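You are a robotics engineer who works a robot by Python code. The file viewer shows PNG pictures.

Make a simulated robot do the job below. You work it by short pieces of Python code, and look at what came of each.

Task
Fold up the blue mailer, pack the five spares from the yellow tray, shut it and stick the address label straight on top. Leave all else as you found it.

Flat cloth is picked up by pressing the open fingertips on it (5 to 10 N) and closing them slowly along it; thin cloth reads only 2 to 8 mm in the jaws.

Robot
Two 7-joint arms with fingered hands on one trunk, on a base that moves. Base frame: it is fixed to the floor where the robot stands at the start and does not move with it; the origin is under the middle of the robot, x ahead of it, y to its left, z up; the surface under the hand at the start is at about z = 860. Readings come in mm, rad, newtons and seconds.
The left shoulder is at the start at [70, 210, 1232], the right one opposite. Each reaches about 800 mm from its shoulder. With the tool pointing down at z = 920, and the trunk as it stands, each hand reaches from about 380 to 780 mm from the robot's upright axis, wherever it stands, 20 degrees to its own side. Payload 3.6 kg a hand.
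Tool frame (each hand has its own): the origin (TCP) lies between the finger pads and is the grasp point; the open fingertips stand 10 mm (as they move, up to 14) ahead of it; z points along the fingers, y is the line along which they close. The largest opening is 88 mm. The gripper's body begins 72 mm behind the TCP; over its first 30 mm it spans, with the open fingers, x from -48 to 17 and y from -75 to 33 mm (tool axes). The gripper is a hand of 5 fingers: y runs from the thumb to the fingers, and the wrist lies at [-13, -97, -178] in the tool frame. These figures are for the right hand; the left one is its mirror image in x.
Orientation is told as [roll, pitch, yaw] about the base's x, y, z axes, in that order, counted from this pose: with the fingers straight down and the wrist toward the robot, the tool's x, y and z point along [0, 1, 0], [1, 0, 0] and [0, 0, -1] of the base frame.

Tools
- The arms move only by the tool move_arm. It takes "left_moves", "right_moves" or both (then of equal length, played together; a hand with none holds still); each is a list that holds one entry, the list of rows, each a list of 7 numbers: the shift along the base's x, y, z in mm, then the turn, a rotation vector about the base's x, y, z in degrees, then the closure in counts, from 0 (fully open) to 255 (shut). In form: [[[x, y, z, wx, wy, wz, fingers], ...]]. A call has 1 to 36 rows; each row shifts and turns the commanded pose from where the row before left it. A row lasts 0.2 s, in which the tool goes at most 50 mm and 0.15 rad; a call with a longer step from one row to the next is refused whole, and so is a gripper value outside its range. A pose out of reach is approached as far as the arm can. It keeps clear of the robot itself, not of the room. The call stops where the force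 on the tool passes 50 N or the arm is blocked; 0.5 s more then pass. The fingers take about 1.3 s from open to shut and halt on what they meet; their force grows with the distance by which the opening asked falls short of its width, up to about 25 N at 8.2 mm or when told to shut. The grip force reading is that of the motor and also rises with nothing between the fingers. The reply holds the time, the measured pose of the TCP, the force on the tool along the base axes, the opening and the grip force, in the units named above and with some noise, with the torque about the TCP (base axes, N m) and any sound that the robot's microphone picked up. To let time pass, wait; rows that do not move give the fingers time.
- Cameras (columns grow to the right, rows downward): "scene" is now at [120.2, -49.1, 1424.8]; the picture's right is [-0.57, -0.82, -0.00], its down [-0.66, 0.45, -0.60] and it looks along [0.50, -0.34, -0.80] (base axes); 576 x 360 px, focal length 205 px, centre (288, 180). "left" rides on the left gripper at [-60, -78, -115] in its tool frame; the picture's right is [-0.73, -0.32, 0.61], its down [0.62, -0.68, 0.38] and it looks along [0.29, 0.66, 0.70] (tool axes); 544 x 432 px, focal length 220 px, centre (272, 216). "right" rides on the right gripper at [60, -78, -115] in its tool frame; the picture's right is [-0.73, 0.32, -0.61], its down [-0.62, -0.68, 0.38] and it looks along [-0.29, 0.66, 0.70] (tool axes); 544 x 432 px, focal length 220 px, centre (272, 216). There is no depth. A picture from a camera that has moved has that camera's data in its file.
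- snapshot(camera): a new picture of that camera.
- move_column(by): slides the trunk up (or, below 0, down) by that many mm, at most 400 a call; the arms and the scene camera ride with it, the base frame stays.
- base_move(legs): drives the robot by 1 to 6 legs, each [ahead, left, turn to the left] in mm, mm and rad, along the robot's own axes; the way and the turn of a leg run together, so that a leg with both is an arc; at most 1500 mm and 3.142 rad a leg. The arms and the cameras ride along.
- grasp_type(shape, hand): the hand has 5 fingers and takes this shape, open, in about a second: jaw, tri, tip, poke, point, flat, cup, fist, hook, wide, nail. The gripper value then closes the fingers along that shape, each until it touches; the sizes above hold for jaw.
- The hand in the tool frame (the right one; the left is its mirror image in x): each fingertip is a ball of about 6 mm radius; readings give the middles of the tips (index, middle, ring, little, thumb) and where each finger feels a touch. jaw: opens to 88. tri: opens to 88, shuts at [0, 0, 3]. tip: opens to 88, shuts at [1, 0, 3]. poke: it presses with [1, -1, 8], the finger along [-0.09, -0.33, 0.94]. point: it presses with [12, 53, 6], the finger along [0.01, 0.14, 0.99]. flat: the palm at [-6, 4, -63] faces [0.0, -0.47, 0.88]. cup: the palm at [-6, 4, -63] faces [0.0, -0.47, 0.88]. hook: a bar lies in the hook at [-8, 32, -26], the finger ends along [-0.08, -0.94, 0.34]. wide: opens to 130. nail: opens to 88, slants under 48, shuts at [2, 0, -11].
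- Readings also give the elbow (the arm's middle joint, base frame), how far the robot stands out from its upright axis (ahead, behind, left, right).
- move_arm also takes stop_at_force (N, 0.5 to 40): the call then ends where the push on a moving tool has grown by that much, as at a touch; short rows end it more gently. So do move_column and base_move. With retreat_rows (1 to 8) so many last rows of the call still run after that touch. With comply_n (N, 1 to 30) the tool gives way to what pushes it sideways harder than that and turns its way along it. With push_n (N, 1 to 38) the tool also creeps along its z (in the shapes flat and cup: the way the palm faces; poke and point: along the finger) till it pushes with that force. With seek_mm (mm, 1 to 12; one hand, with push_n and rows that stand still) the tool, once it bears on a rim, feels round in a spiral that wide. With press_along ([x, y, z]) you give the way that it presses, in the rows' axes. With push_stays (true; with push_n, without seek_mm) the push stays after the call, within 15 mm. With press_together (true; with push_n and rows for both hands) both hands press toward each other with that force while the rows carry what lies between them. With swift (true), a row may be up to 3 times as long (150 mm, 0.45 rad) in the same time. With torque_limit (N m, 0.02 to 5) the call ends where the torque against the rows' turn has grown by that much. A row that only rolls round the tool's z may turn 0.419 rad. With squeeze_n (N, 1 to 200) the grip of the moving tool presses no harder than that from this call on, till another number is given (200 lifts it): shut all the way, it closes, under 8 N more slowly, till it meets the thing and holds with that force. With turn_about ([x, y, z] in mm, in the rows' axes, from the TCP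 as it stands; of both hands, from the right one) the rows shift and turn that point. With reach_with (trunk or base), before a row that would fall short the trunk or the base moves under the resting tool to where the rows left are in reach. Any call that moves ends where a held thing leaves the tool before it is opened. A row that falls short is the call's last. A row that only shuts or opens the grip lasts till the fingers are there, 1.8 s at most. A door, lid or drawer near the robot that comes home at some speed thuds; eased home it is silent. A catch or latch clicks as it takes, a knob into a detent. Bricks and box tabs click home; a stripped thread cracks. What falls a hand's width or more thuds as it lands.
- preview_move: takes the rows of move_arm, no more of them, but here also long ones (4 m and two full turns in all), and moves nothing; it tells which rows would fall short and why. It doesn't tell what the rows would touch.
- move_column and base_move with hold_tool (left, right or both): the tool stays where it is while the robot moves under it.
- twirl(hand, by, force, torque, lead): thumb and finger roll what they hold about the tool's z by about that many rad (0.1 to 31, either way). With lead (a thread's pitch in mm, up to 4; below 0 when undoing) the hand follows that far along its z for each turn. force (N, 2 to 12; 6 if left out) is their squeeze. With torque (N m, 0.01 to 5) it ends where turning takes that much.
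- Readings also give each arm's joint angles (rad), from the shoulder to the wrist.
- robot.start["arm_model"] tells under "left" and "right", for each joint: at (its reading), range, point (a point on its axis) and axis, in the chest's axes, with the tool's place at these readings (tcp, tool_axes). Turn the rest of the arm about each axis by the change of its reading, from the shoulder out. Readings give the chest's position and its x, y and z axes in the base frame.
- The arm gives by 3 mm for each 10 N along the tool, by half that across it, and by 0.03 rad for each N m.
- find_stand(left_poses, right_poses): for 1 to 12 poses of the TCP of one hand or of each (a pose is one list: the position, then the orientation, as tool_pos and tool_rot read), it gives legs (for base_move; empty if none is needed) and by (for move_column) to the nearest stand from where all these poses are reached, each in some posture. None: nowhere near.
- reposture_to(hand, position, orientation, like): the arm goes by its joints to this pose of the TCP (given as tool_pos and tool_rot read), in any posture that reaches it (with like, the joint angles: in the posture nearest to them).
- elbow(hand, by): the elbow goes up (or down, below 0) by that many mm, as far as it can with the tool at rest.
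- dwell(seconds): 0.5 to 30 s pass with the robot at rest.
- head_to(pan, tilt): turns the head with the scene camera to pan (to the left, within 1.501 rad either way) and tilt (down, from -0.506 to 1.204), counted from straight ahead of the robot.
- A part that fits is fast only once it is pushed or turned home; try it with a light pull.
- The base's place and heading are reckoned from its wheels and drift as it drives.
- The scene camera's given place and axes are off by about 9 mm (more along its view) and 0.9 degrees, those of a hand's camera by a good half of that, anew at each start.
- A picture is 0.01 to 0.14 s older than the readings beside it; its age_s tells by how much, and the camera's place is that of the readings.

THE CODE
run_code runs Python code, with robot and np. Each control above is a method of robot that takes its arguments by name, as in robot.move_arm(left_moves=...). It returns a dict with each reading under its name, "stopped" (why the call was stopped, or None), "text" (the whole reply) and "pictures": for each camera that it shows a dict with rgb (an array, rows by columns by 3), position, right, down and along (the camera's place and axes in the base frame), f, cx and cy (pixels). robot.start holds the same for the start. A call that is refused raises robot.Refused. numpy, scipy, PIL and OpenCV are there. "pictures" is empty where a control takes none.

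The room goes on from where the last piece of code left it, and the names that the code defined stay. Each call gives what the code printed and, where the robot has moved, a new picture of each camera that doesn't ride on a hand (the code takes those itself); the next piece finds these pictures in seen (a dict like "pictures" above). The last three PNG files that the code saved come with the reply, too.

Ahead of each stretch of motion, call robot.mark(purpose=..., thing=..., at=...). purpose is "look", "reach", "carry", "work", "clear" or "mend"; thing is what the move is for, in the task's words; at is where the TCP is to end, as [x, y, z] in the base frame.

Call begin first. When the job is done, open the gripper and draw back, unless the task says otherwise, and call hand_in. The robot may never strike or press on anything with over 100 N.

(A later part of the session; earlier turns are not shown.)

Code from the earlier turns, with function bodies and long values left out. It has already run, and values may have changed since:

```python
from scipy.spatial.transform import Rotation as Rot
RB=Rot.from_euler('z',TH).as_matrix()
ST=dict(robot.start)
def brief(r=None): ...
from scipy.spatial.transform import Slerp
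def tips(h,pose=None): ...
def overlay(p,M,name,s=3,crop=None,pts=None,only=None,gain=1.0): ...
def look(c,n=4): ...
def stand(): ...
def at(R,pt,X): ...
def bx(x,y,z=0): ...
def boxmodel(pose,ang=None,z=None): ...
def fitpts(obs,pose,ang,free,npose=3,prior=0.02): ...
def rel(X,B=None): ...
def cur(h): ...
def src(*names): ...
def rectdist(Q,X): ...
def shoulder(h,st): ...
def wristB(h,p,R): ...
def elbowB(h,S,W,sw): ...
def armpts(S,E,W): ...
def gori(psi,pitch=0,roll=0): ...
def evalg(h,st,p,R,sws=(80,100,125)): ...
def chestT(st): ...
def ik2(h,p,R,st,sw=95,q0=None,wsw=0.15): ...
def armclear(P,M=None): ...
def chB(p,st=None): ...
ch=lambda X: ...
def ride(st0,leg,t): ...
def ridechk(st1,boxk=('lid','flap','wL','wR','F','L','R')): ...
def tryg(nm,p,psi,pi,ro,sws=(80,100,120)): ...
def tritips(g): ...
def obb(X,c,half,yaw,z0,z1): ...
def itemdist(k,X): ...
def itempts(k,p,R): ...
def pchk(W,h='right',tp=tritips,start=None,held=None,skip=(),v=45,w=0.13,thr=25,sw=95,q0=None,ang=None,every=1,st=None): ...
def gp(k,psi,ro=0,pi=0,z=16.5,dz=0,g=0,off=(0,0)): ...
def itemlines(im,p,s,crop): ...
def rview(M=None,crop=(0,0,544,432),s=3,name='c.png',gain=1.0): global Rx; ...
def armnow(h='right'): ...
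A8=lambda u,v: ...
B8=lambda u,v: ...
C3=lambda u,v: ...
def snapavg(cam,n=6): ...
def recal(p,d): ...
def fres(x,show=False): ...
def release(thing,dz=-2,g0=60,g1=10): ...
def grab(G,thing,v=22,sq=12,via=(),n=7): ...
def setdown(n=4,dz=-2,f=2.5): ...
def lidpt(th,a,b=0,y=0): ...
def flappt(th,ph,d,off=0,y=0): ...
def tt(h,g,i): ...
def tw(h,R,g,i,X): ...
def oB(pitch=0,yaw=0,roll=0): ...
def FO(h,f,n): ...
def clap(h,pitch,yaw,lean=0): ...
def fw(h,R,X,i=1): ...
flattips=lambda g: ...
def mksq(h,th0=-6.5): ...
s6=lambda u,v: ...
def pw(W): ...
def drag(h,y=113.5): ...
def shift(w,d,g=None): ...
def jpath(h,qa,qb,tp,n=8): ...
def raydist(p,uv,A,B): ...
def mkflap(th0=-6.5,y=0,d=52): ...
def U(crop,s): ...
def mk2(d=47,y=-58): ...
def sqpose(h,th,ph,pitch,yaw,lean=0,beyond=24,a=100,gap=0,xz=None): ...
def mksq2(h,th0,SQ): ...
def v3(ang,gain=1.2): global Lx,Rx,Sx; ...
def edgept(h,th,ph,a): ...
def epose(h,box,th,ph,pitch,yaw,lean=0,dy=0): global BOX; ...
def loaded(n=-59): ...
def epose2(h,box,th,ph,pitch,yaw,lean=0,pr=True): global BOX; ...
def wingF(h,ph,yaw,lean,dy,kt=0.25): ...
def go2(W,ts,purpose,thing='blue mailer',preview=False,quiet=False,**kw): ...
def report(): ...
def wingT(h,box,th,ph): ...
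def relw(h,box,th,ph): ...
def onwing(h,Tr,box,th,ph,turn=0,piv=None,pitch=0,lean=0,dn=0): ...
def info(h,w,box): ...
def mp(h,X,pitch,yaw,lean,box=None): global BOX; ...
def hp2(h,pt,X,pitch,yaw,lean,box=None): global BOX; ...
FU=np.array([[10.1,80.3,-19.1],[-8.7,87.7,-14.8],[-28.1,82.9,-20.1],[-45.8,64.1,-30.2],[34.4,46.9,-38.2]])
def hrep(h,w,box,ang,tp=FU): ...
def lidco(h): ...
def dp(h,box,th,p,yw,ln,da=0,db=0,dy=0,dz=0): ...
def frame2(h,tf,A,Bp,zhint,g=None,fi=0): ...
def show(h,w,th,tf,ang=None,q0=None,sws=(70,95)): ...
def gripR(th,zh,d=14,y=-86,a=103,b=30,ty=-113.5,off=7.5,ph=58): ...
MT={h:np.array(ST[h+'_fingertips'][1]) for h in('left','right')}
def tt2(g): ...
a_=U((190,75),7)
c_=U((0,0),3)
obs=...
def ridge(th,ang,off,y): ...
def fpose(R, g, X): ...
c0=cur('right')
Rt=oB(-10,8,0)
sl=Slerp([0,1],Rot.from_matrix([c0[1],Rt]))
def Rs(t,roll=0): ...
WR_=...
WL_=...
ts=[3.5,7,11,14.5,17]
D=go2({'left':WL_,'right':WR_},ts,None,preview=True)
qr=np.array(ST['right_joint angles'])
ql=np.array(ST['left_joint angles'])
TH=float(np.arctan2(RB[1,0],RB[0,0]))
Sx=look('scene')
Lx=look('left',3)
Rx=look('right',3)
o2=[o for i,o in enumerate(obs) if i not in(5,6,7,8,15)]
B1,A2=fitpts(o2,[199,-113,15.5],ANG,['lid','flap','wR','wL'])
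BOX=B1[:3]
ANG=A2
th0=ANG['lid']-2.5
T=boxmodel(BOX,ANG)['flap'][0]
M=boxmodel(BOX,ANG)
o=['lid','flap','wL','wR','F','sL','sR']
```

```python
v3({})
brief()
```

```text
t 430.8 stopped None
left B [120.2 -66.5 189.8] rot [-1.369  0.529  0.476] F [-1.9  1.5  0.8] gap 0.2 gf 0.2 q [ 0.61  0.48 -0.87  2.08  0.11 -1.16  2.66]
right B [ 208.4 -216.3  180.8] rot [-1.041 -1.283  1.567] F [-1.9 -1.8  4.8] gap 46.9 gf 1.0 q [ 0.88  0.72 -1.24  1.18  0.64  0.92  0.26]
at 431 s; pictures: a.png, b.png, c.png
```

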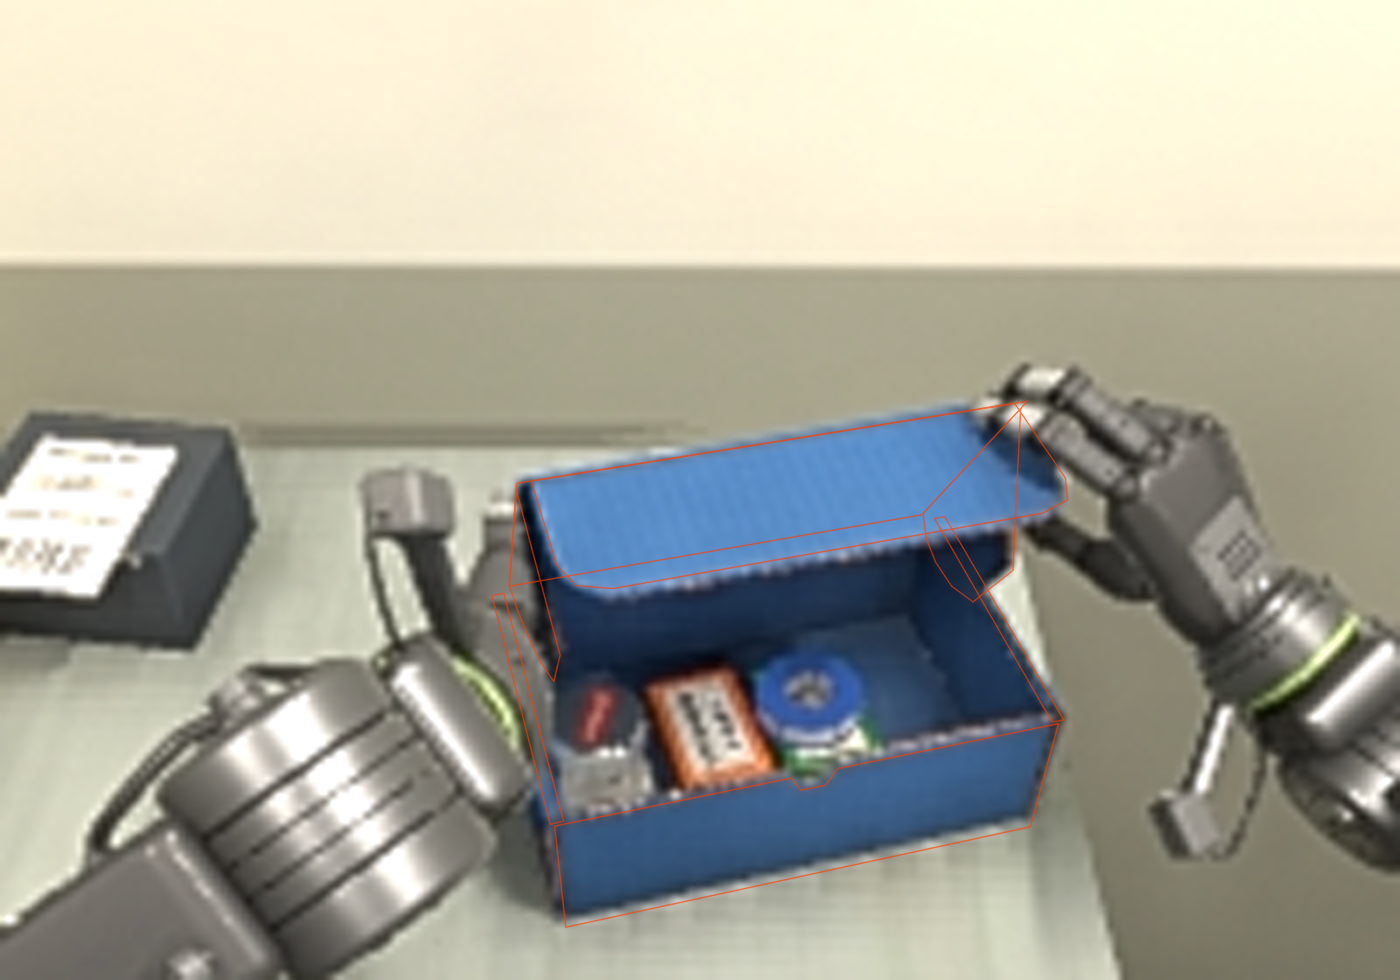

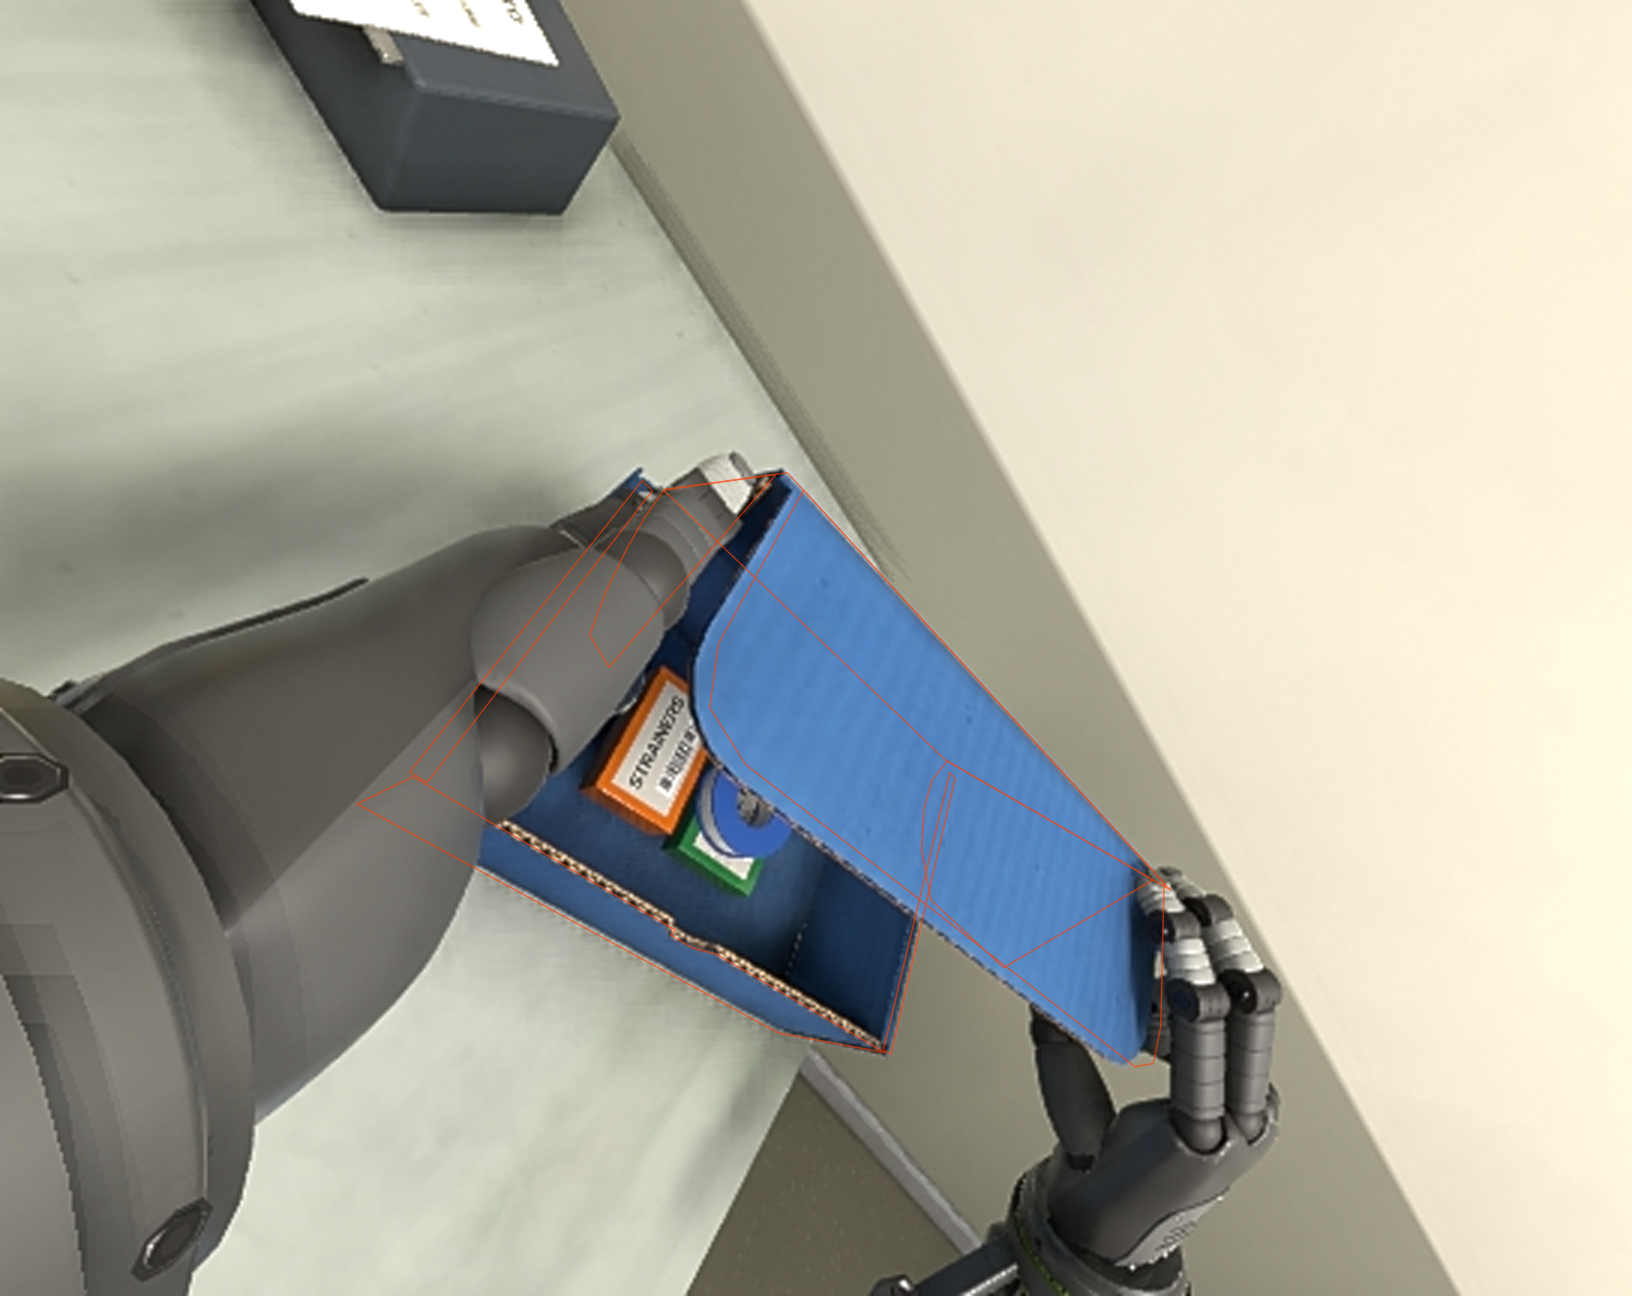

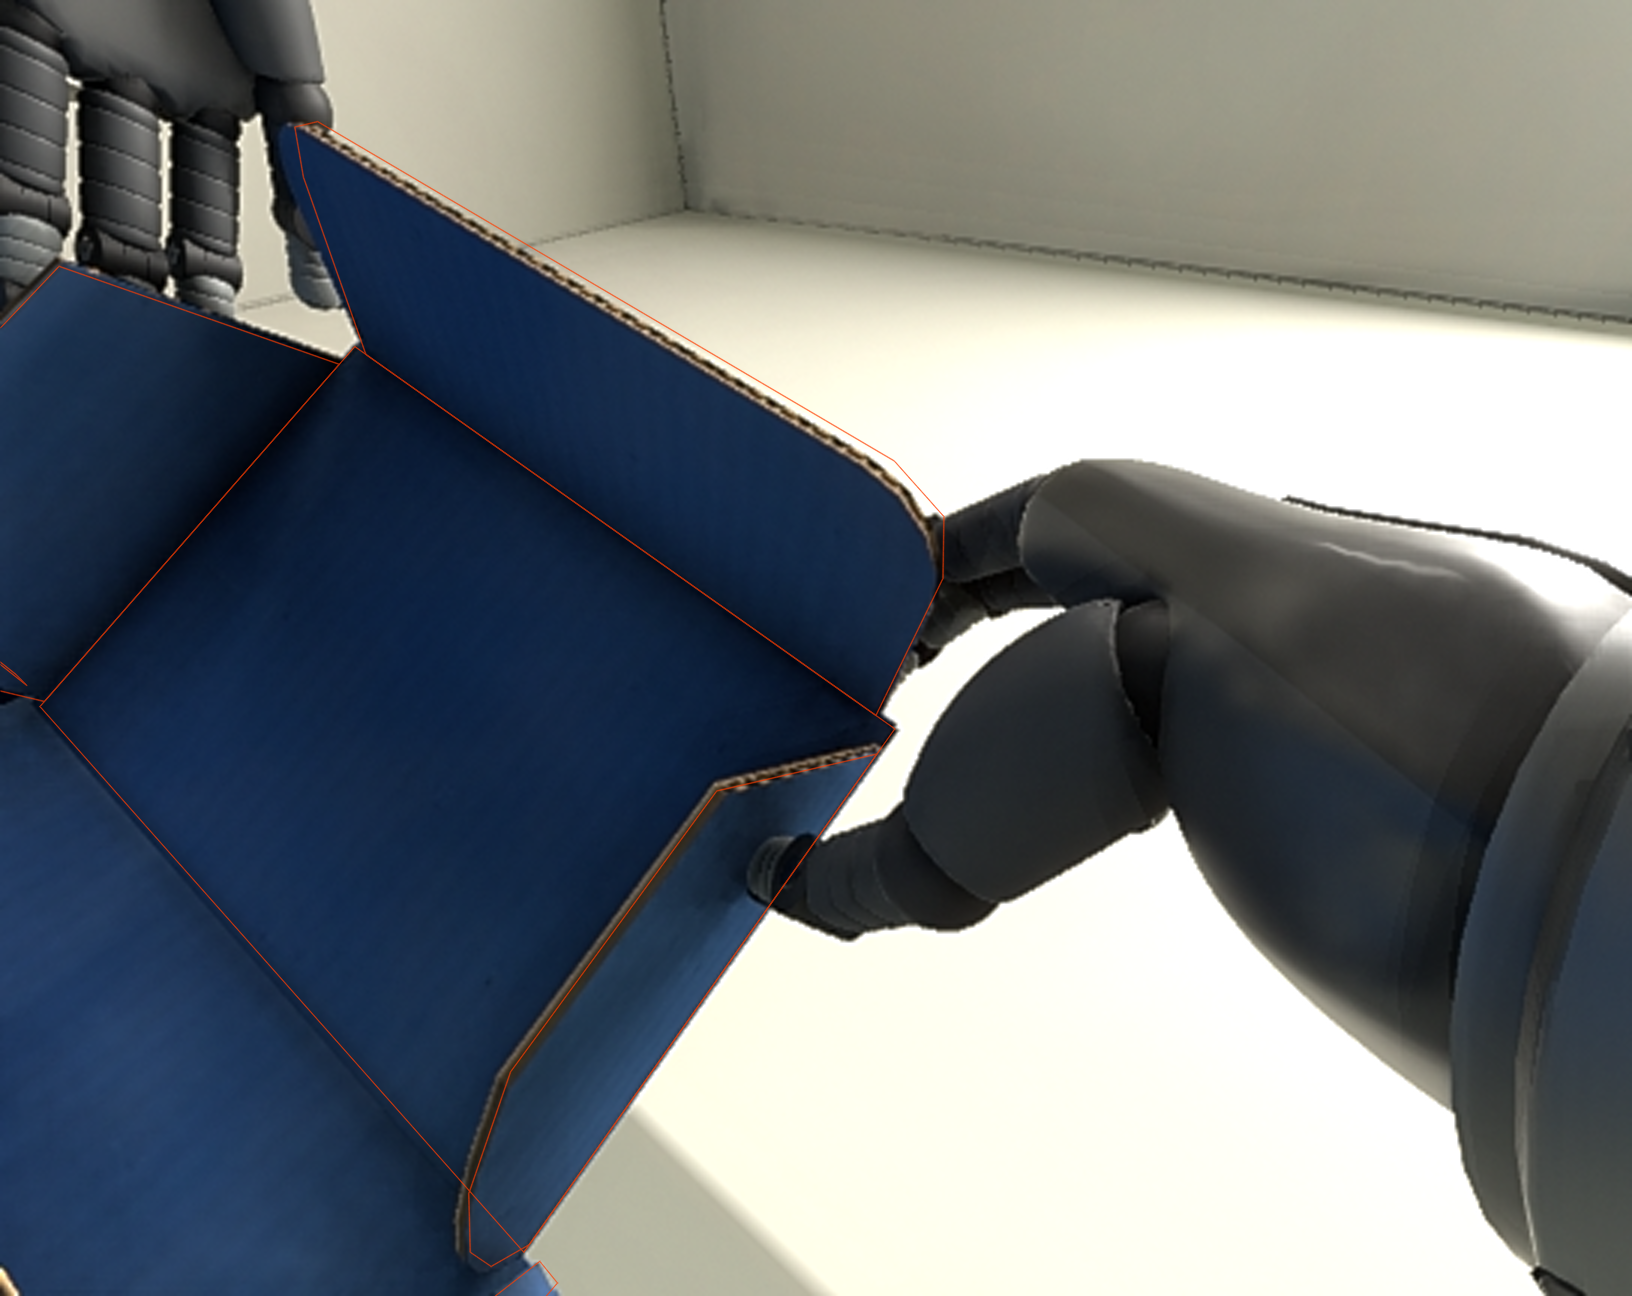

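```python
c0=cur('right');Rt=oB(-10,8,0);sl=Slerp([0,1],Rot.from_matrix([c0[1],Rt]))
THS=[44,52,56,58,58]
WR_=[fpose(Rs(.2,-8),70,flappt(44,58,8,4,-91)),fpose(Rs(.48,-12),35,ridge(52,0,4,-91)),fpose(Rs(.8,-14),5,lidpt(56,143,-4,-90)),fpose(Rs(1,-8),0,lidpt(58,138,-4,-78)),fpose(Rs(1),0,lidpt(58,136,-4,-40))]
WL_=[mp('left',X,p_,6,l_) for X,p_,l_ in [((-10,120,128),38,7),((-18,122,112),48,11),((-24,120,98),57,14),((-26,118,92),62,15),((-26,117.5,89),62,15)]]
D=go2({'left':WL_,'right':WR_},[3.5,7,11,14.5,17],'work',preview=True)
Z=Rot.from_euler('z',-BOX[2],degrees=True).as_matrix()
thr=np.interp(np.arange(18),[0,3.9,7.2,11,14.1,17],[th0]+THS)
for i,(w,wl) in enumerate(zip(D['right'],D['left'])):
    T=tritips(w[2])@w[1].T+w[0];T=rel(T)
    a=0 if i==0 else np.linalg.norm(Rot.from_matrix(w[1]@D['right'][i-1][1].T).as_rotvec())
    print(i,'th%.0f'%thr[i],'rot%.2f'%a,'idx',T[0].round(),'mid',T[1].round(),'thumb',T[4].round(),'ridge',lidpt(thr[i],149.5)[[0,2]].round(),'tip',flappt(thr[i],58,69)[[0,2]].round())
    hrep('right',w,BOX,{'lid':thr[i]+2.5,'wL':94,'wR':94,'flap':58},tritips(w[2]))
    hrep('left',wl,BOX,{'lid':thr[i]+2.5,'wL':94,'wR':94,'flap':58})
```

```text
every row is in reach
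0 th32 rot0.00 idx [-10. -87. 205.] mid [ -3. -98. 208.] thumb [  -8. -110.  146.] ridge [  1. 202.] tip [-68. 202.]
   {'lid:middle': 1, 'flap:index': -4, 'flap:middle': -1, 'wR:thumb': -6}
   {'wL:index': -4, 'wL:middle': -5, 'wL:ring': -1}
1 th35 rot0.05 idx [-14. -87. 201.] mid [ -8. -98. 204.] thumb [ -16. -112.  141.] ridge [ -6. 197.] tip [-75. 194.]
   {'lid:index': 4, 'lid:middle': 1, 'flap:index': -3, 'flap:middle': 0, 'wR:thumb': -4}
   {'wL:index': -3, 'wL:middle': -3, 'wL:ring': 1}
2 th38 rot0.09 idx [-23. -87. 194.] mid [-16. -98. 198.] thumb [ -29. -116.  133.] ridge [-12. 192.] tip [-81. 185.]
   {'lid:middle': 0, 'flap:index': -4, 'flap:middle': -2, 'wR:thumb': 1}
   {'wL:index': 0, 'wL:middle': -1, 'wL:ring': 3}
3 th41 rot0.10 idx [-30. -86. 188.] mid [-24. -97. 191.] thumb [ -43. -120.  125.] ridge [-18. 187.] tip [-87. 176.]
   {'lid:middle': 1, 'flap:index': -5, 'flap:middle': -3}
   {'wL:index': 3, 'wL:middle': 2}
4 th44 rot0.10 idx [-36. -86. 182.] mid [-30. -96. 186.] thumb [ -56. -124.  120.] ridge [-24. 182.] tip [-92. 167.]
   {'lid:middle': 0, 'flap:index': -5, 'flap:middle': -2}
   {'wL:middle': 3}
5 th47 rot0.12 idx [-39. -86. 178.] mid [-33. -97. 181.] thumb [ -69. -126.  116.] ridge [-29. 177.] tip [-96. 160.]
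   {'lid:middle': -1, 'flap:index': -5, 'flap:middle': -3}
   {}
6 th49 rot0.12 idx [-40. -86. 173.] mid [-34. -97. 176.] thumb [ -81. -128.  114.] ridge [-33. 173.] tip [-99. 152.]
   {'lid:index': 1, 'lid:middle': -3, 'flap:index': -5, 'flap:middle': -3}
   {}
7 th52 rot0.12 idx [-41. -85. 170.] mid [-35. -97. 173.] thumb [ -91. -129.  114.] ridge [-37. 168.] tip [-102.  145.]
   {'lid:index': -2, 'lid:middle': -2, 'flap:index': -5, 'flap:middle': -2}
   {}
8 th53 rot0.12 idx [-40. -85. 167.] mid [-35. -96. 170.] thumb [-101. -127.  116.] ridge [-39. 165.] tip [-104.  140.]
   {'lid:index': -4, 'lid:middle': -1, 'flap:index': -5, 'flap:middle': -1}
   {}
9 th54 rot0.12 idx [-40. -84. 164.] mid [-35. -96. 166.] thumb [-110. -125.  119.] ridge [-41. 163.] tip [-105.  137.]
   {'lid:index': -6, 'lid:middle': -1, 'flap:index': -5, 'flap:middle': 0}
   {}
10 th55 rot0.12 idx [-39. -84. 160.] mid [-35. -96. 162.] thumb [-118. -122.  122.] ridge [-42. 161.] tip [-106.  134.]
   {'lid:index': -6, 'lid:middle': -2, 'flap:index': -4, 'flap:middle': 2}
   {}
11 th56 rot0.11 idx [-38. -84. 156.] mid [-35. -96. 159.] thumb [-124. -118.  126.] ridge [-44. 158.] tip [-107.  130.]
   {'lid:index': -6, 'lid:middle': -2, 'flap:index': -3, 'flap:middle': 3}
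   {}
12 th57 rot0.09 idx [-38. -82. 155.] mid [-35. -95. 156.] thumb [-128. -112.  130.] ridge [-45. 157.] tip [-108.  128.]
   {'lid:index': -6, 'lid:middle': -2, 'flap:index': -2, 'flap:middle': 3}
   {'wL:middle': 3}
13 th57 rot0.09 idx [-37. -78. 153.] mid [-34. -90. 154.] thumb [-130. -104.  134.] ridge [-46. 156.] tip [-108.  126.]
   {'lid:index': -5, 'lid:middle': -2, 'flap:index': 0}
   {'wL:middle': 3}
14 th58 rot0.09 idx [-36. -72. 151.] mid [-34. -84. 152.] thumb [-132.  -93.  138.] ridge [-47. 154.] tip [-109.  124.]
   {'lid:index': -5, 'lid:middle': -3, 'flap:index': 2}
   {'wL:middle': 2}
15 th58 rot0.06 idx [-36. -59. 151.] mid [-34. -72. 151.] thumb [-132.  -79.  137.] ridge [-47. 154.] tip [-109.  124.]
   {'lid:index': -4, 'lid:middle': -3, 'flap:index': 3}
   {'wL:middle': 2, 'sL:ring': 4}
16 th58 rot0.05 idx [-35. -43. 151.] mid [-33. -56. 150.] thumb [-131.  -63.  136.] ridge [-47. 154.] tip [-109.  124.]
   {'lid:index': -4, 'lid:middle': -3, 'flap:index': 3}
   {'wL:index': 4, 'wL:middle': 2, 'sL:ring': 3}
17 th58 rot0.03 idx [-34. -34. 151.] mid [-32. -46. 150.] thumb [-130.  -53.  135.] ridge [-47. 154.] tip [-109.  124.]
   {'lid:index': -4, 'lid:middle': -3, 'flap:index': 4}
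   {'wL:index': 4, 'wL:middle': 2, 'sL:ring': 2}
at 431 s; pictures: scene
```

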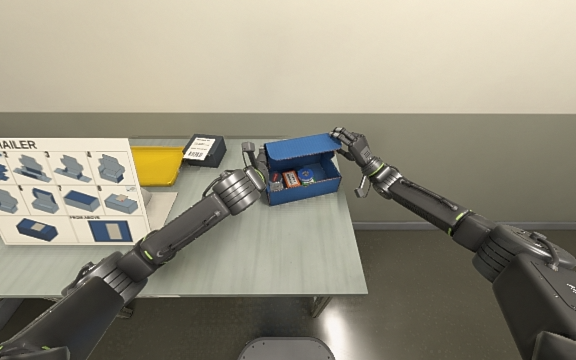

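```python
WR1=WR_[:3]+[fpose(Rs(.95,-11),0,lidpt(57,139,-4,-88))]
WL1=[mp('left',X,p_,6,l_) for X,p_,l_ in [((-10,120,128),38,7),((-18,122,112),48,11),((-24,121,99),57,14),((-26,118,90),62,15)]]
r=go2({'left':WL1,'right':WR1},[3.5,7,11,14],'work',stop_at_force=10)
print(r['text'][-900:])
v3({'lid':59.5,'wL':91,'wR':91,'flap':58})
```

```text
t 435.7 stopped None
left B [117.8 -47.4 171.3] rot [-1.215  1.067  0.476] F [ 0.2 -0.7  0.6] gap 0.2 gf 0.1 q [ 0.66  0.55 -0.72  1.96  0.83 -1.18  2.6 ]
right B [ 135.9 -229.4  148.9] rot [-0.193 -0.198  0.249] F [-1.5 -0.5  2.7] gap 86.5 gf 0.1 q [ 0.67  0.64 -0.63  1.97  0.54 -1.3   0.28]
 err left [ 0.7 -0.3 -1.1] [-0.3 -0.  -0.1]
 err right [-0.7  0.2 -1.6] [-0.1  0.3  0.2]
['right_touch: [-, [-4.0, 51.4, 9.4], -, -, -]']
s: [441.9, -628.1, 1008.9]
right_tool_rot: [-0.193, -0.198, 0.249]
right_contact_force: [-1.6, -0.2, 2.7]
right_wrist_torque: [0.03, -0.12, 0.02]
right_finger_gap: 86.5
right_grasp_force: 0.1
right_shape: tri
right_fingertips: [[8.2, 47.0, 3.1], [-6.9, 49.3, 4.5], [-21.2, -6.5, -45.8], [-31.5, -6.7, -52.0], [-0.2, -50.1, 1.2]]
right_touch: [-, [-4.0, 51.4, 9.4], -, -, -]
right_joint angles: [0.67, 0.635, -0.627, 1.97, 0.536, -1.3, 0.279]
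right_elbow: [80.8, -773.7, 1044.1]
left joints allow a turn about the tool's z of: [6.283, -1.92]
right joints allow a turn about the tool's z of: [0.349, -2.443]
trunk travel left (down, up): [-768.0, 172.0]
robot x, y, heading: [-81.5, -352.2, -0.223]
stands out: [629.0, 267.0, 430.0, 455.0]
chest position: [-77.5, -351.3, 1231.7]
chest axes: [[0.9755, -0.2199, -0.0022], [0.2199, 0.9755, 0.0002], [0.0021, -0.0007, 1.0]]
head pan, tilt: [-0.002, 0.848]
at 436 s; pictures: scene, a.png, b.png, c.png
```

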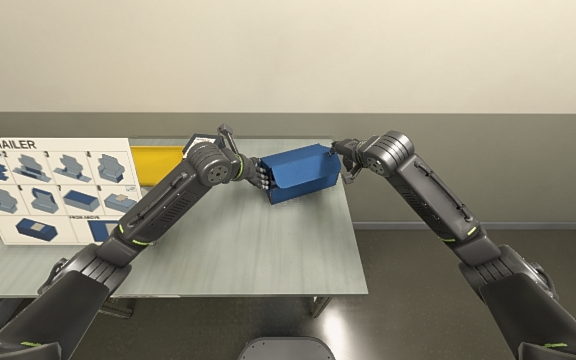

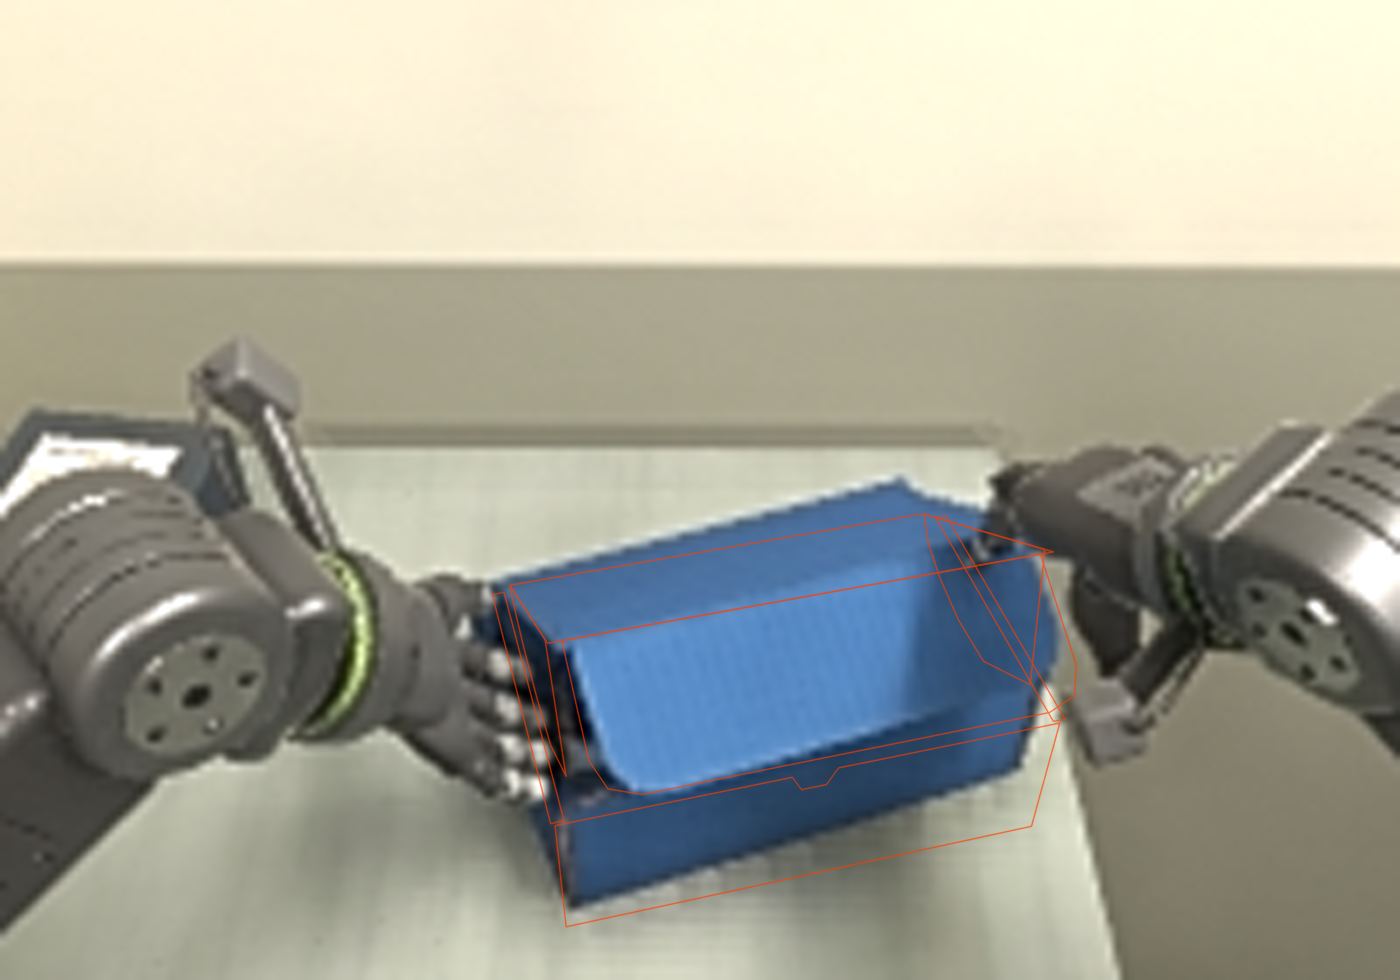

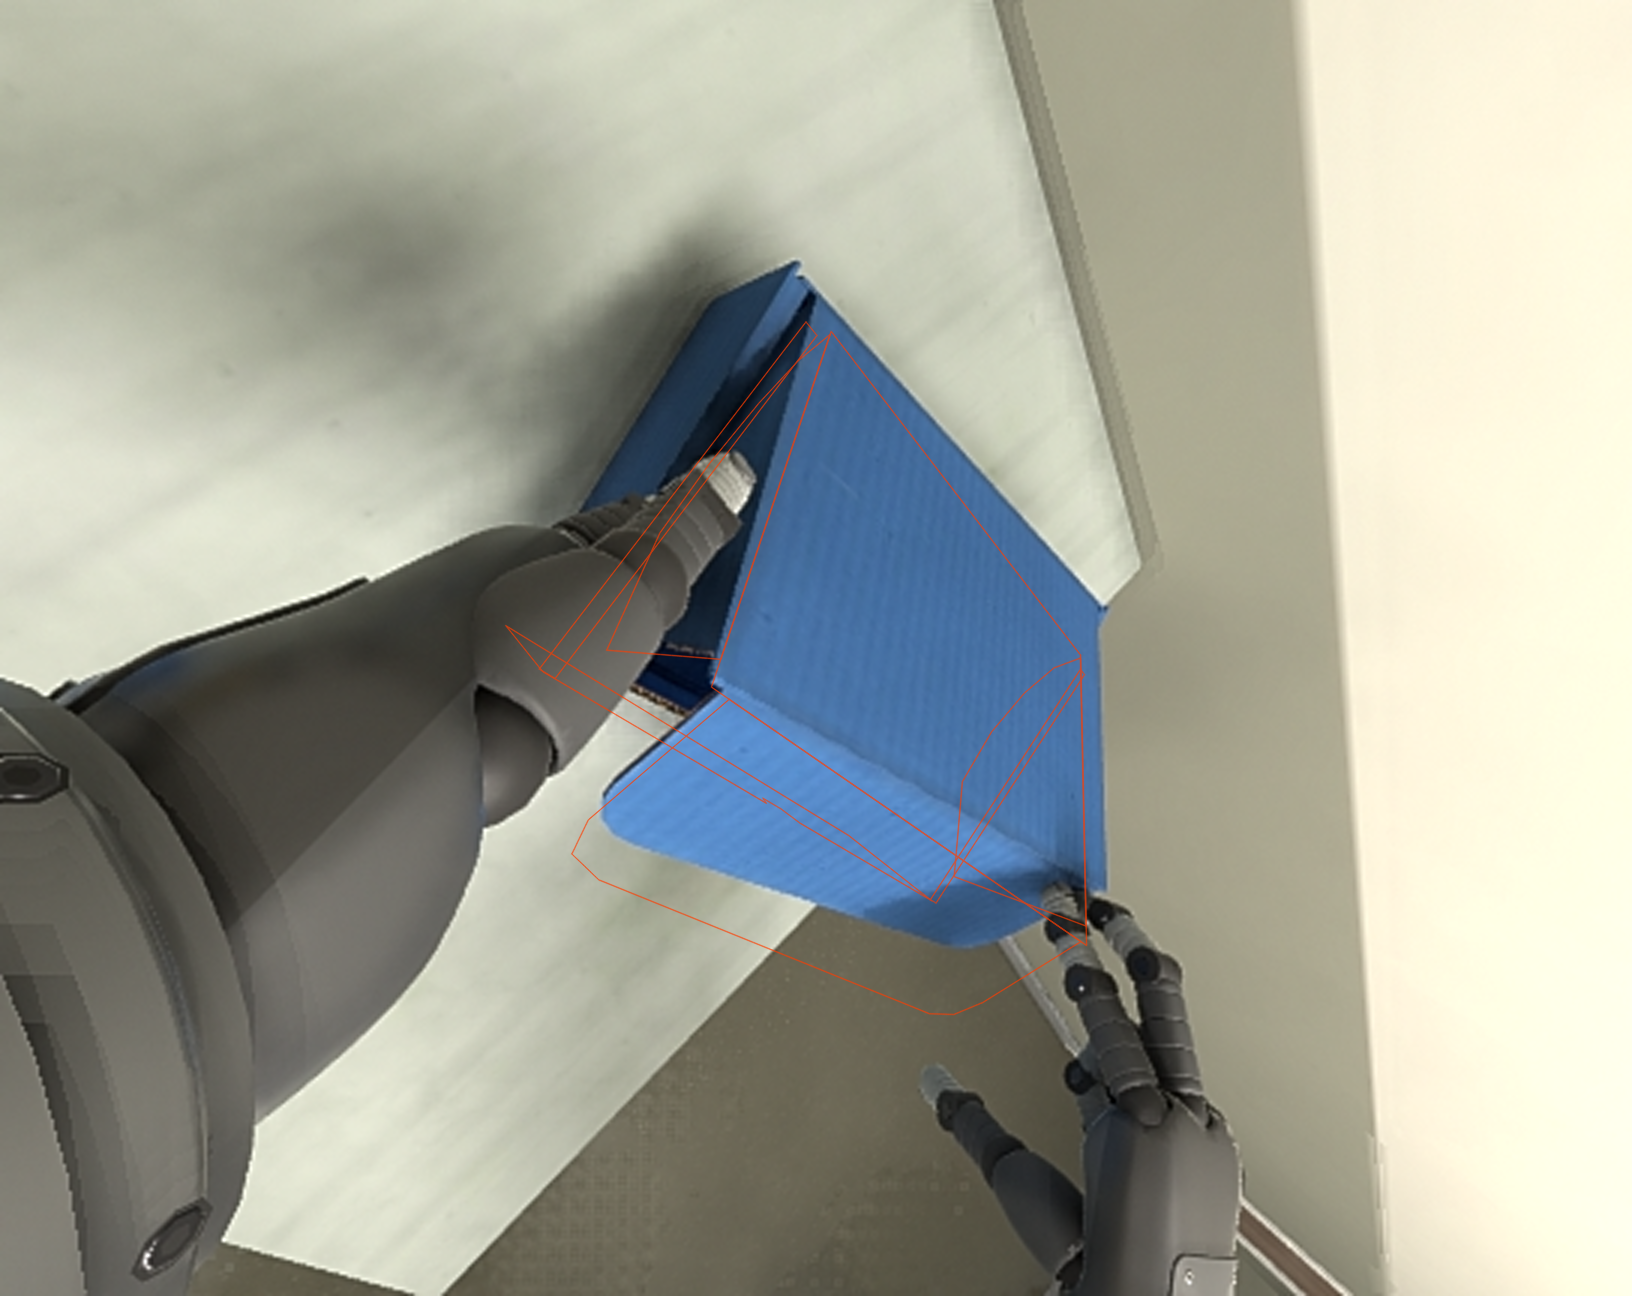

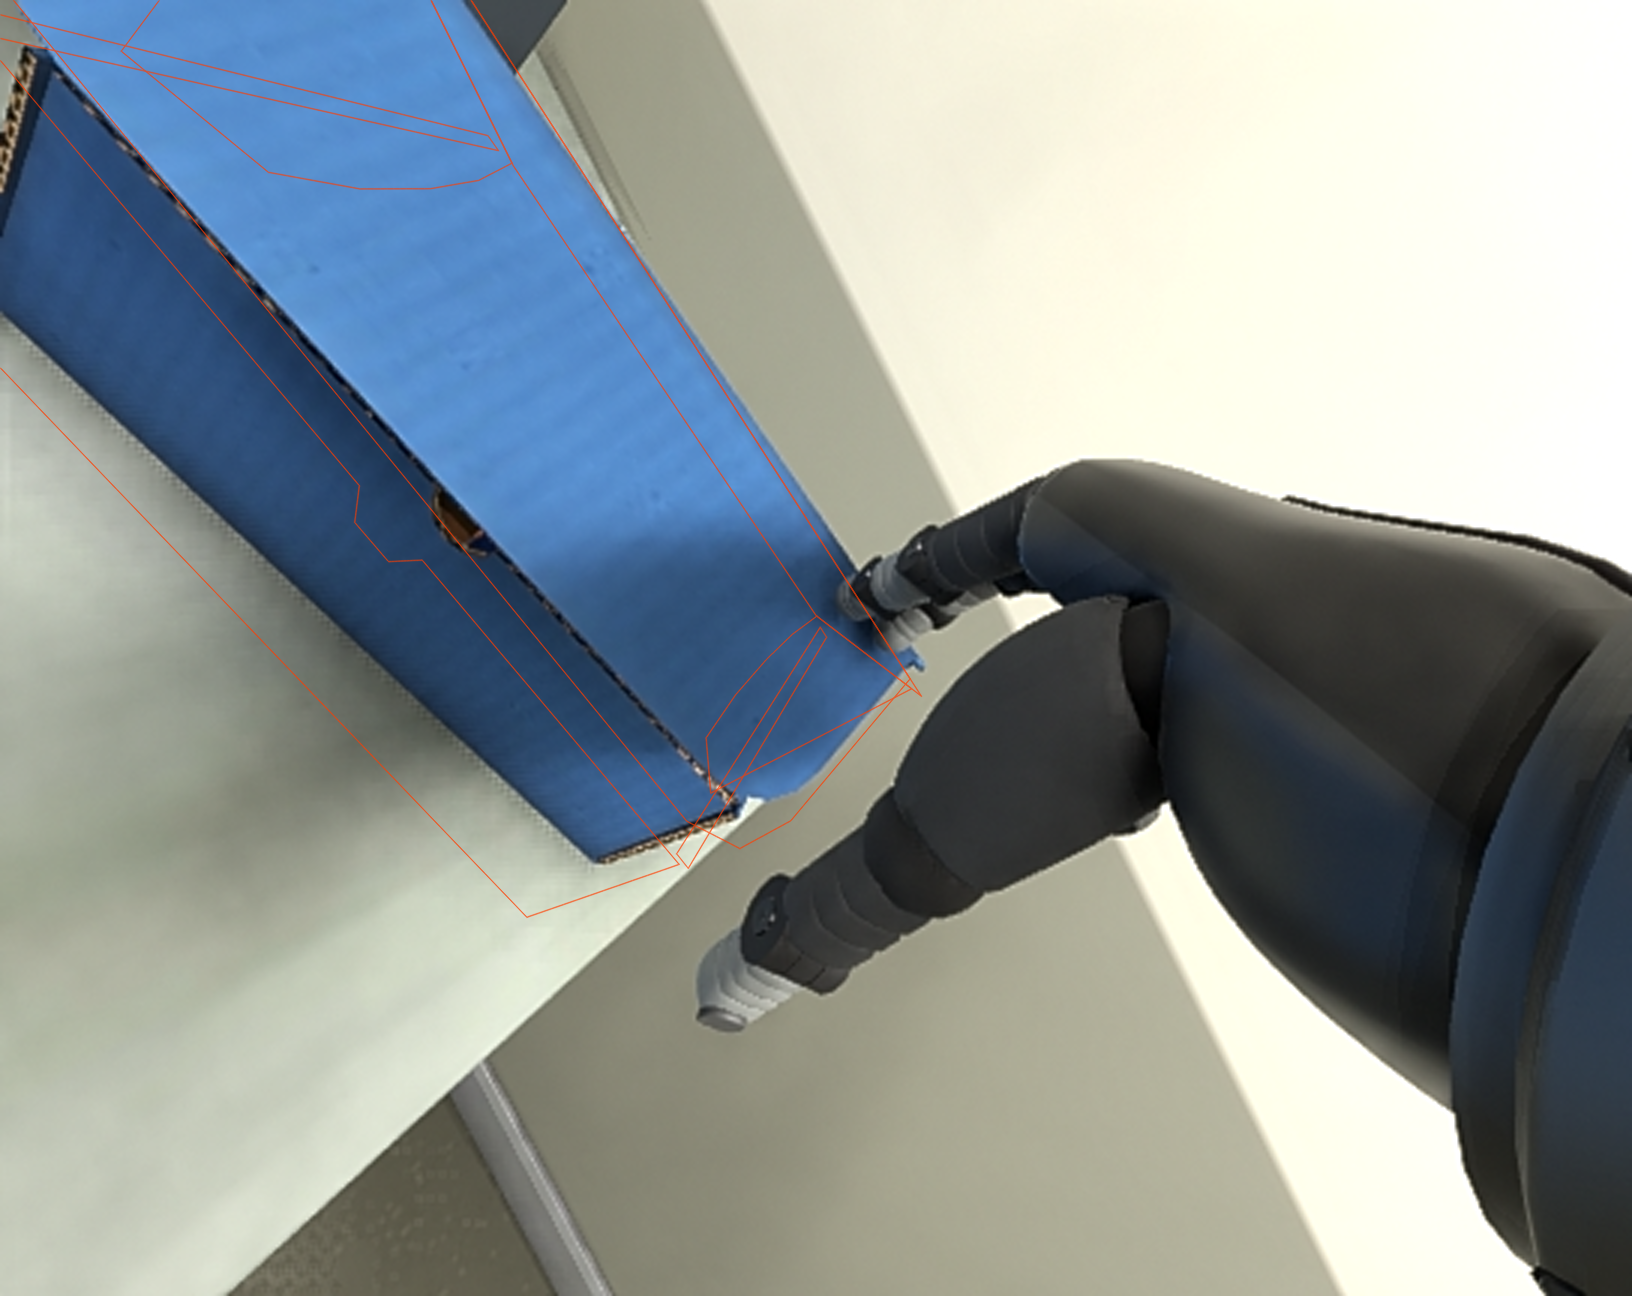

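```python
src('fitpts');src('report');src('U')
us=U((190,75,390,215),7);u3=U((0,0,544,432),3)
obs=[(Rx,'base',2,u3(597,861)),(Rx,'F',(76,116),u3(738,812)),(Rx,'F',(76,-116),u3(45,58)),(Rx,'lid',2,u3(921,665)),
(Lx,'lid',1,u3(714,686)),(Lx,'lid',2,u3(1105,888)),(Lx,'lid',0,u3(818,292)),(Lx,'lid',3,u3(1099,615)),
(Sx,'base',3,us(572,910)),(Sx,'base',2,us(1020,768)),(Sx,'lid',3,us(897,484))]
res=fitpts(obs,BOX,{**ANG,'lid':59.5},['lid'])
print(res)
```

```text
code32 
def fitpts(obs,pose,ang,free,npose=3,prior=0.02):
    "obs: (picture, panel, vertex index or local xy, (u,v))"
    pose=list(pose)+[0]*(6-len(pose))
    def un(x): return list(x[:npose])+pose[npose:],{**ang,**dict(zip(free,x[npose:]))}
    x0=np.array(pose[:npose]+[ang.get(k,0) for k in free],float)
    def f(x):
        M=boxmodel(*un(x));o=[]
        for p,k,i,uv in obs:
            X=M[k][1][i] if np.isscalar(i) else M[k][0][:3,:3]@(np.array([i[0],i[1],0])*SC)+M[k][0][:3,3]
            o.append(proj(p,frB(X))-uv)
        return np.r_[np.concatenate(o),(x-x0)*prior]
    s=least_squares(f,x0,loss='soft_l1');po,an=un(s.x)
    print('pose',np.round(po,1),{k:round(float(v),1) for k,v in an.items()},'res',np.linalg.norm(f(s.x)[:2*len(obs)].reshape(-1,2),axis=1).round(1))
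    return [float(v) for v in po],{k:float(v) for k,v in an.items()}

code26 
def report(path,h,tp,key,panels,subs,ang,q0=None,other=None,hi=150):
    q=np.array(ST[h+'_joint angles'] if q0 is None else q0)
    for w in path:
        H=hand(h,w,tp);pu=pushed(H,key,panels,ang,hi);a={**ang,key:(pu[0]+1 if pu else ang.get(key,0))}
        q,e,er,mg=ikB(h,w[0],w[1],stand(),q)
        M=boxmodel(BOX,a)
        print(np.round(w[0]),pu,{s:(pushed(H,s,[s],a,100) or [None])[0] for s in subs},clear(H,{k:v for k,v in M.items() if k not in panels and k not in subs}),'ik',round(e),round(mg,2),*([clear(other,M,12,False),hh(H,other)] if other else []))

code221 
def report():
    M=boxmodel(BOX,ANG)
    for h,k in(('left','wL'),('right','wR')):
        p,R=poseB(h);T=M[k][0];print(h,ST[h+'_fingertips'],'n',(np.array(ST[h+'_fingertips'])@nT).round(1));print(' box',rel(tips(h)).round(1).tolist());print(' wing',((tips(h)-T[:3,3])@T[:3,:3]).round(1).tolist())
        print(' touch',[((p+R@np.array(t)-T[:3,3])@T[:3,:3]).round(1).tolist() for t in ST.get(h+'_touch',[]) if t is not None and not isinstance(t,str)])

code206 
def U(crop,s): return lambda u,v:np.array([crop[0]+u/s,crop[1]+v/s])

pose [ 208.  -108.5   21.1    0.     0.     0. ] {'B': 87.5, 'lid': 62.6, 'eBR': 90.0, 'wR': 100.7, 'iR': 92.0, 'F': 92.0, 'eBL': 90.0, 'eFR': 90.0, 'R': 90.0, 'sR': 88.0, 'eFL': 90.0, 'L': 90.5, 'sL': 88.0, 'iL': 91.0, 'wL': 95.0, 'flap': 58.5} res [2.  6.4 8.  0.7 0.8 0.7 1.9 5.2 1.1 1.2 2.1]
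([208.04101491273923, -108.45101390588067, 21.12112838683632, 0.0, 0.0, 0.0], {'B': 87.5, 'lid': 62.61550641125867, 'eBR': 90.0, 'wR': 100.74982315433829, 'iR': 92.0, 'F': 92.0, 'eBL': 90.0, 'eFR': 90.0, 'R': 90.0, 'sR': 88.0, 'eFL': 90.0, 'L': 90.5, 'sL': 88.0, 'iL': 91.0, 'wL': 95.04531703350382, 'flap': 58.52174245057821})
at 436 s; pictures: none, as the robot has not moved
```

```python
obs2=[obs[i] for i in (0,3,4,5,6,8,9,10)]
po,an=fitpts(obs2,res[0][:3],{**res[1],'wL':91,'wR':91},['lid'])
BOX=po[:3];ANG={**an,'flap':62}
def ov3(ang={},gain=1.2):
    M=boxmodel(BOX,{**ANG,**ang});o=['lid','flap','wL','wR','F','sL','sR','L']
    overlay(Sx,M,'a.png',7,(190,75,390,215),gain=gain,only=o);overlay(Lx,M,'b.png',3,gain=gain,only=o);overlay(Rx,M,'c.png',3,gain=gain,only=o)
ov3()
th=ANG['lid']-2.5
for h in('left','right'):print(h,rel(tips(h)).round(1).tolist())
print(th,lidpt(th,149.5),flappt(th,62,69))
```

```text
pose [ 208.8 -108.2   21.5    0.     0.     0. ] {'B': 87.5, 'lid': 62.9, 'eBR': 90.0, 'wR': 91.0, 'iR': 92.0, 'F': 92.0, 'eBL': 90.0, 'eFR': 90.0, 'R': 90.0, 'sR': 88.0, 'eFL': 90.0, 'L': 90.5, 'sL': 88.0, 'iL': 91.0, 'wL': 91.0, 'flap': 58.5} res [0.8 0.9 0.5 1.6 1.4 1.1 0.8 2.4]
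left [[-16.5, 122.5, 104.3], [-29.4, 119.9, 88.0], [-48.3, 124.1, 86.6], [-74.9, 132.9, 96.7], [-10.4, 133.5, 148.8]]
right [[-66.1, -74.5, 149.8], [-62.8, -89.4, 151.8], [-127.1, -99.5, 191.9], [-128.1, -108.5, 199.7], [-160.9, -90.8, 134.1]]
60.3673637561566 [-49.98467825   0.         148.64714735] [-108.2643553     0.          111.70828918]
at 436 s; pictures: a.png, b.png, c.png
```

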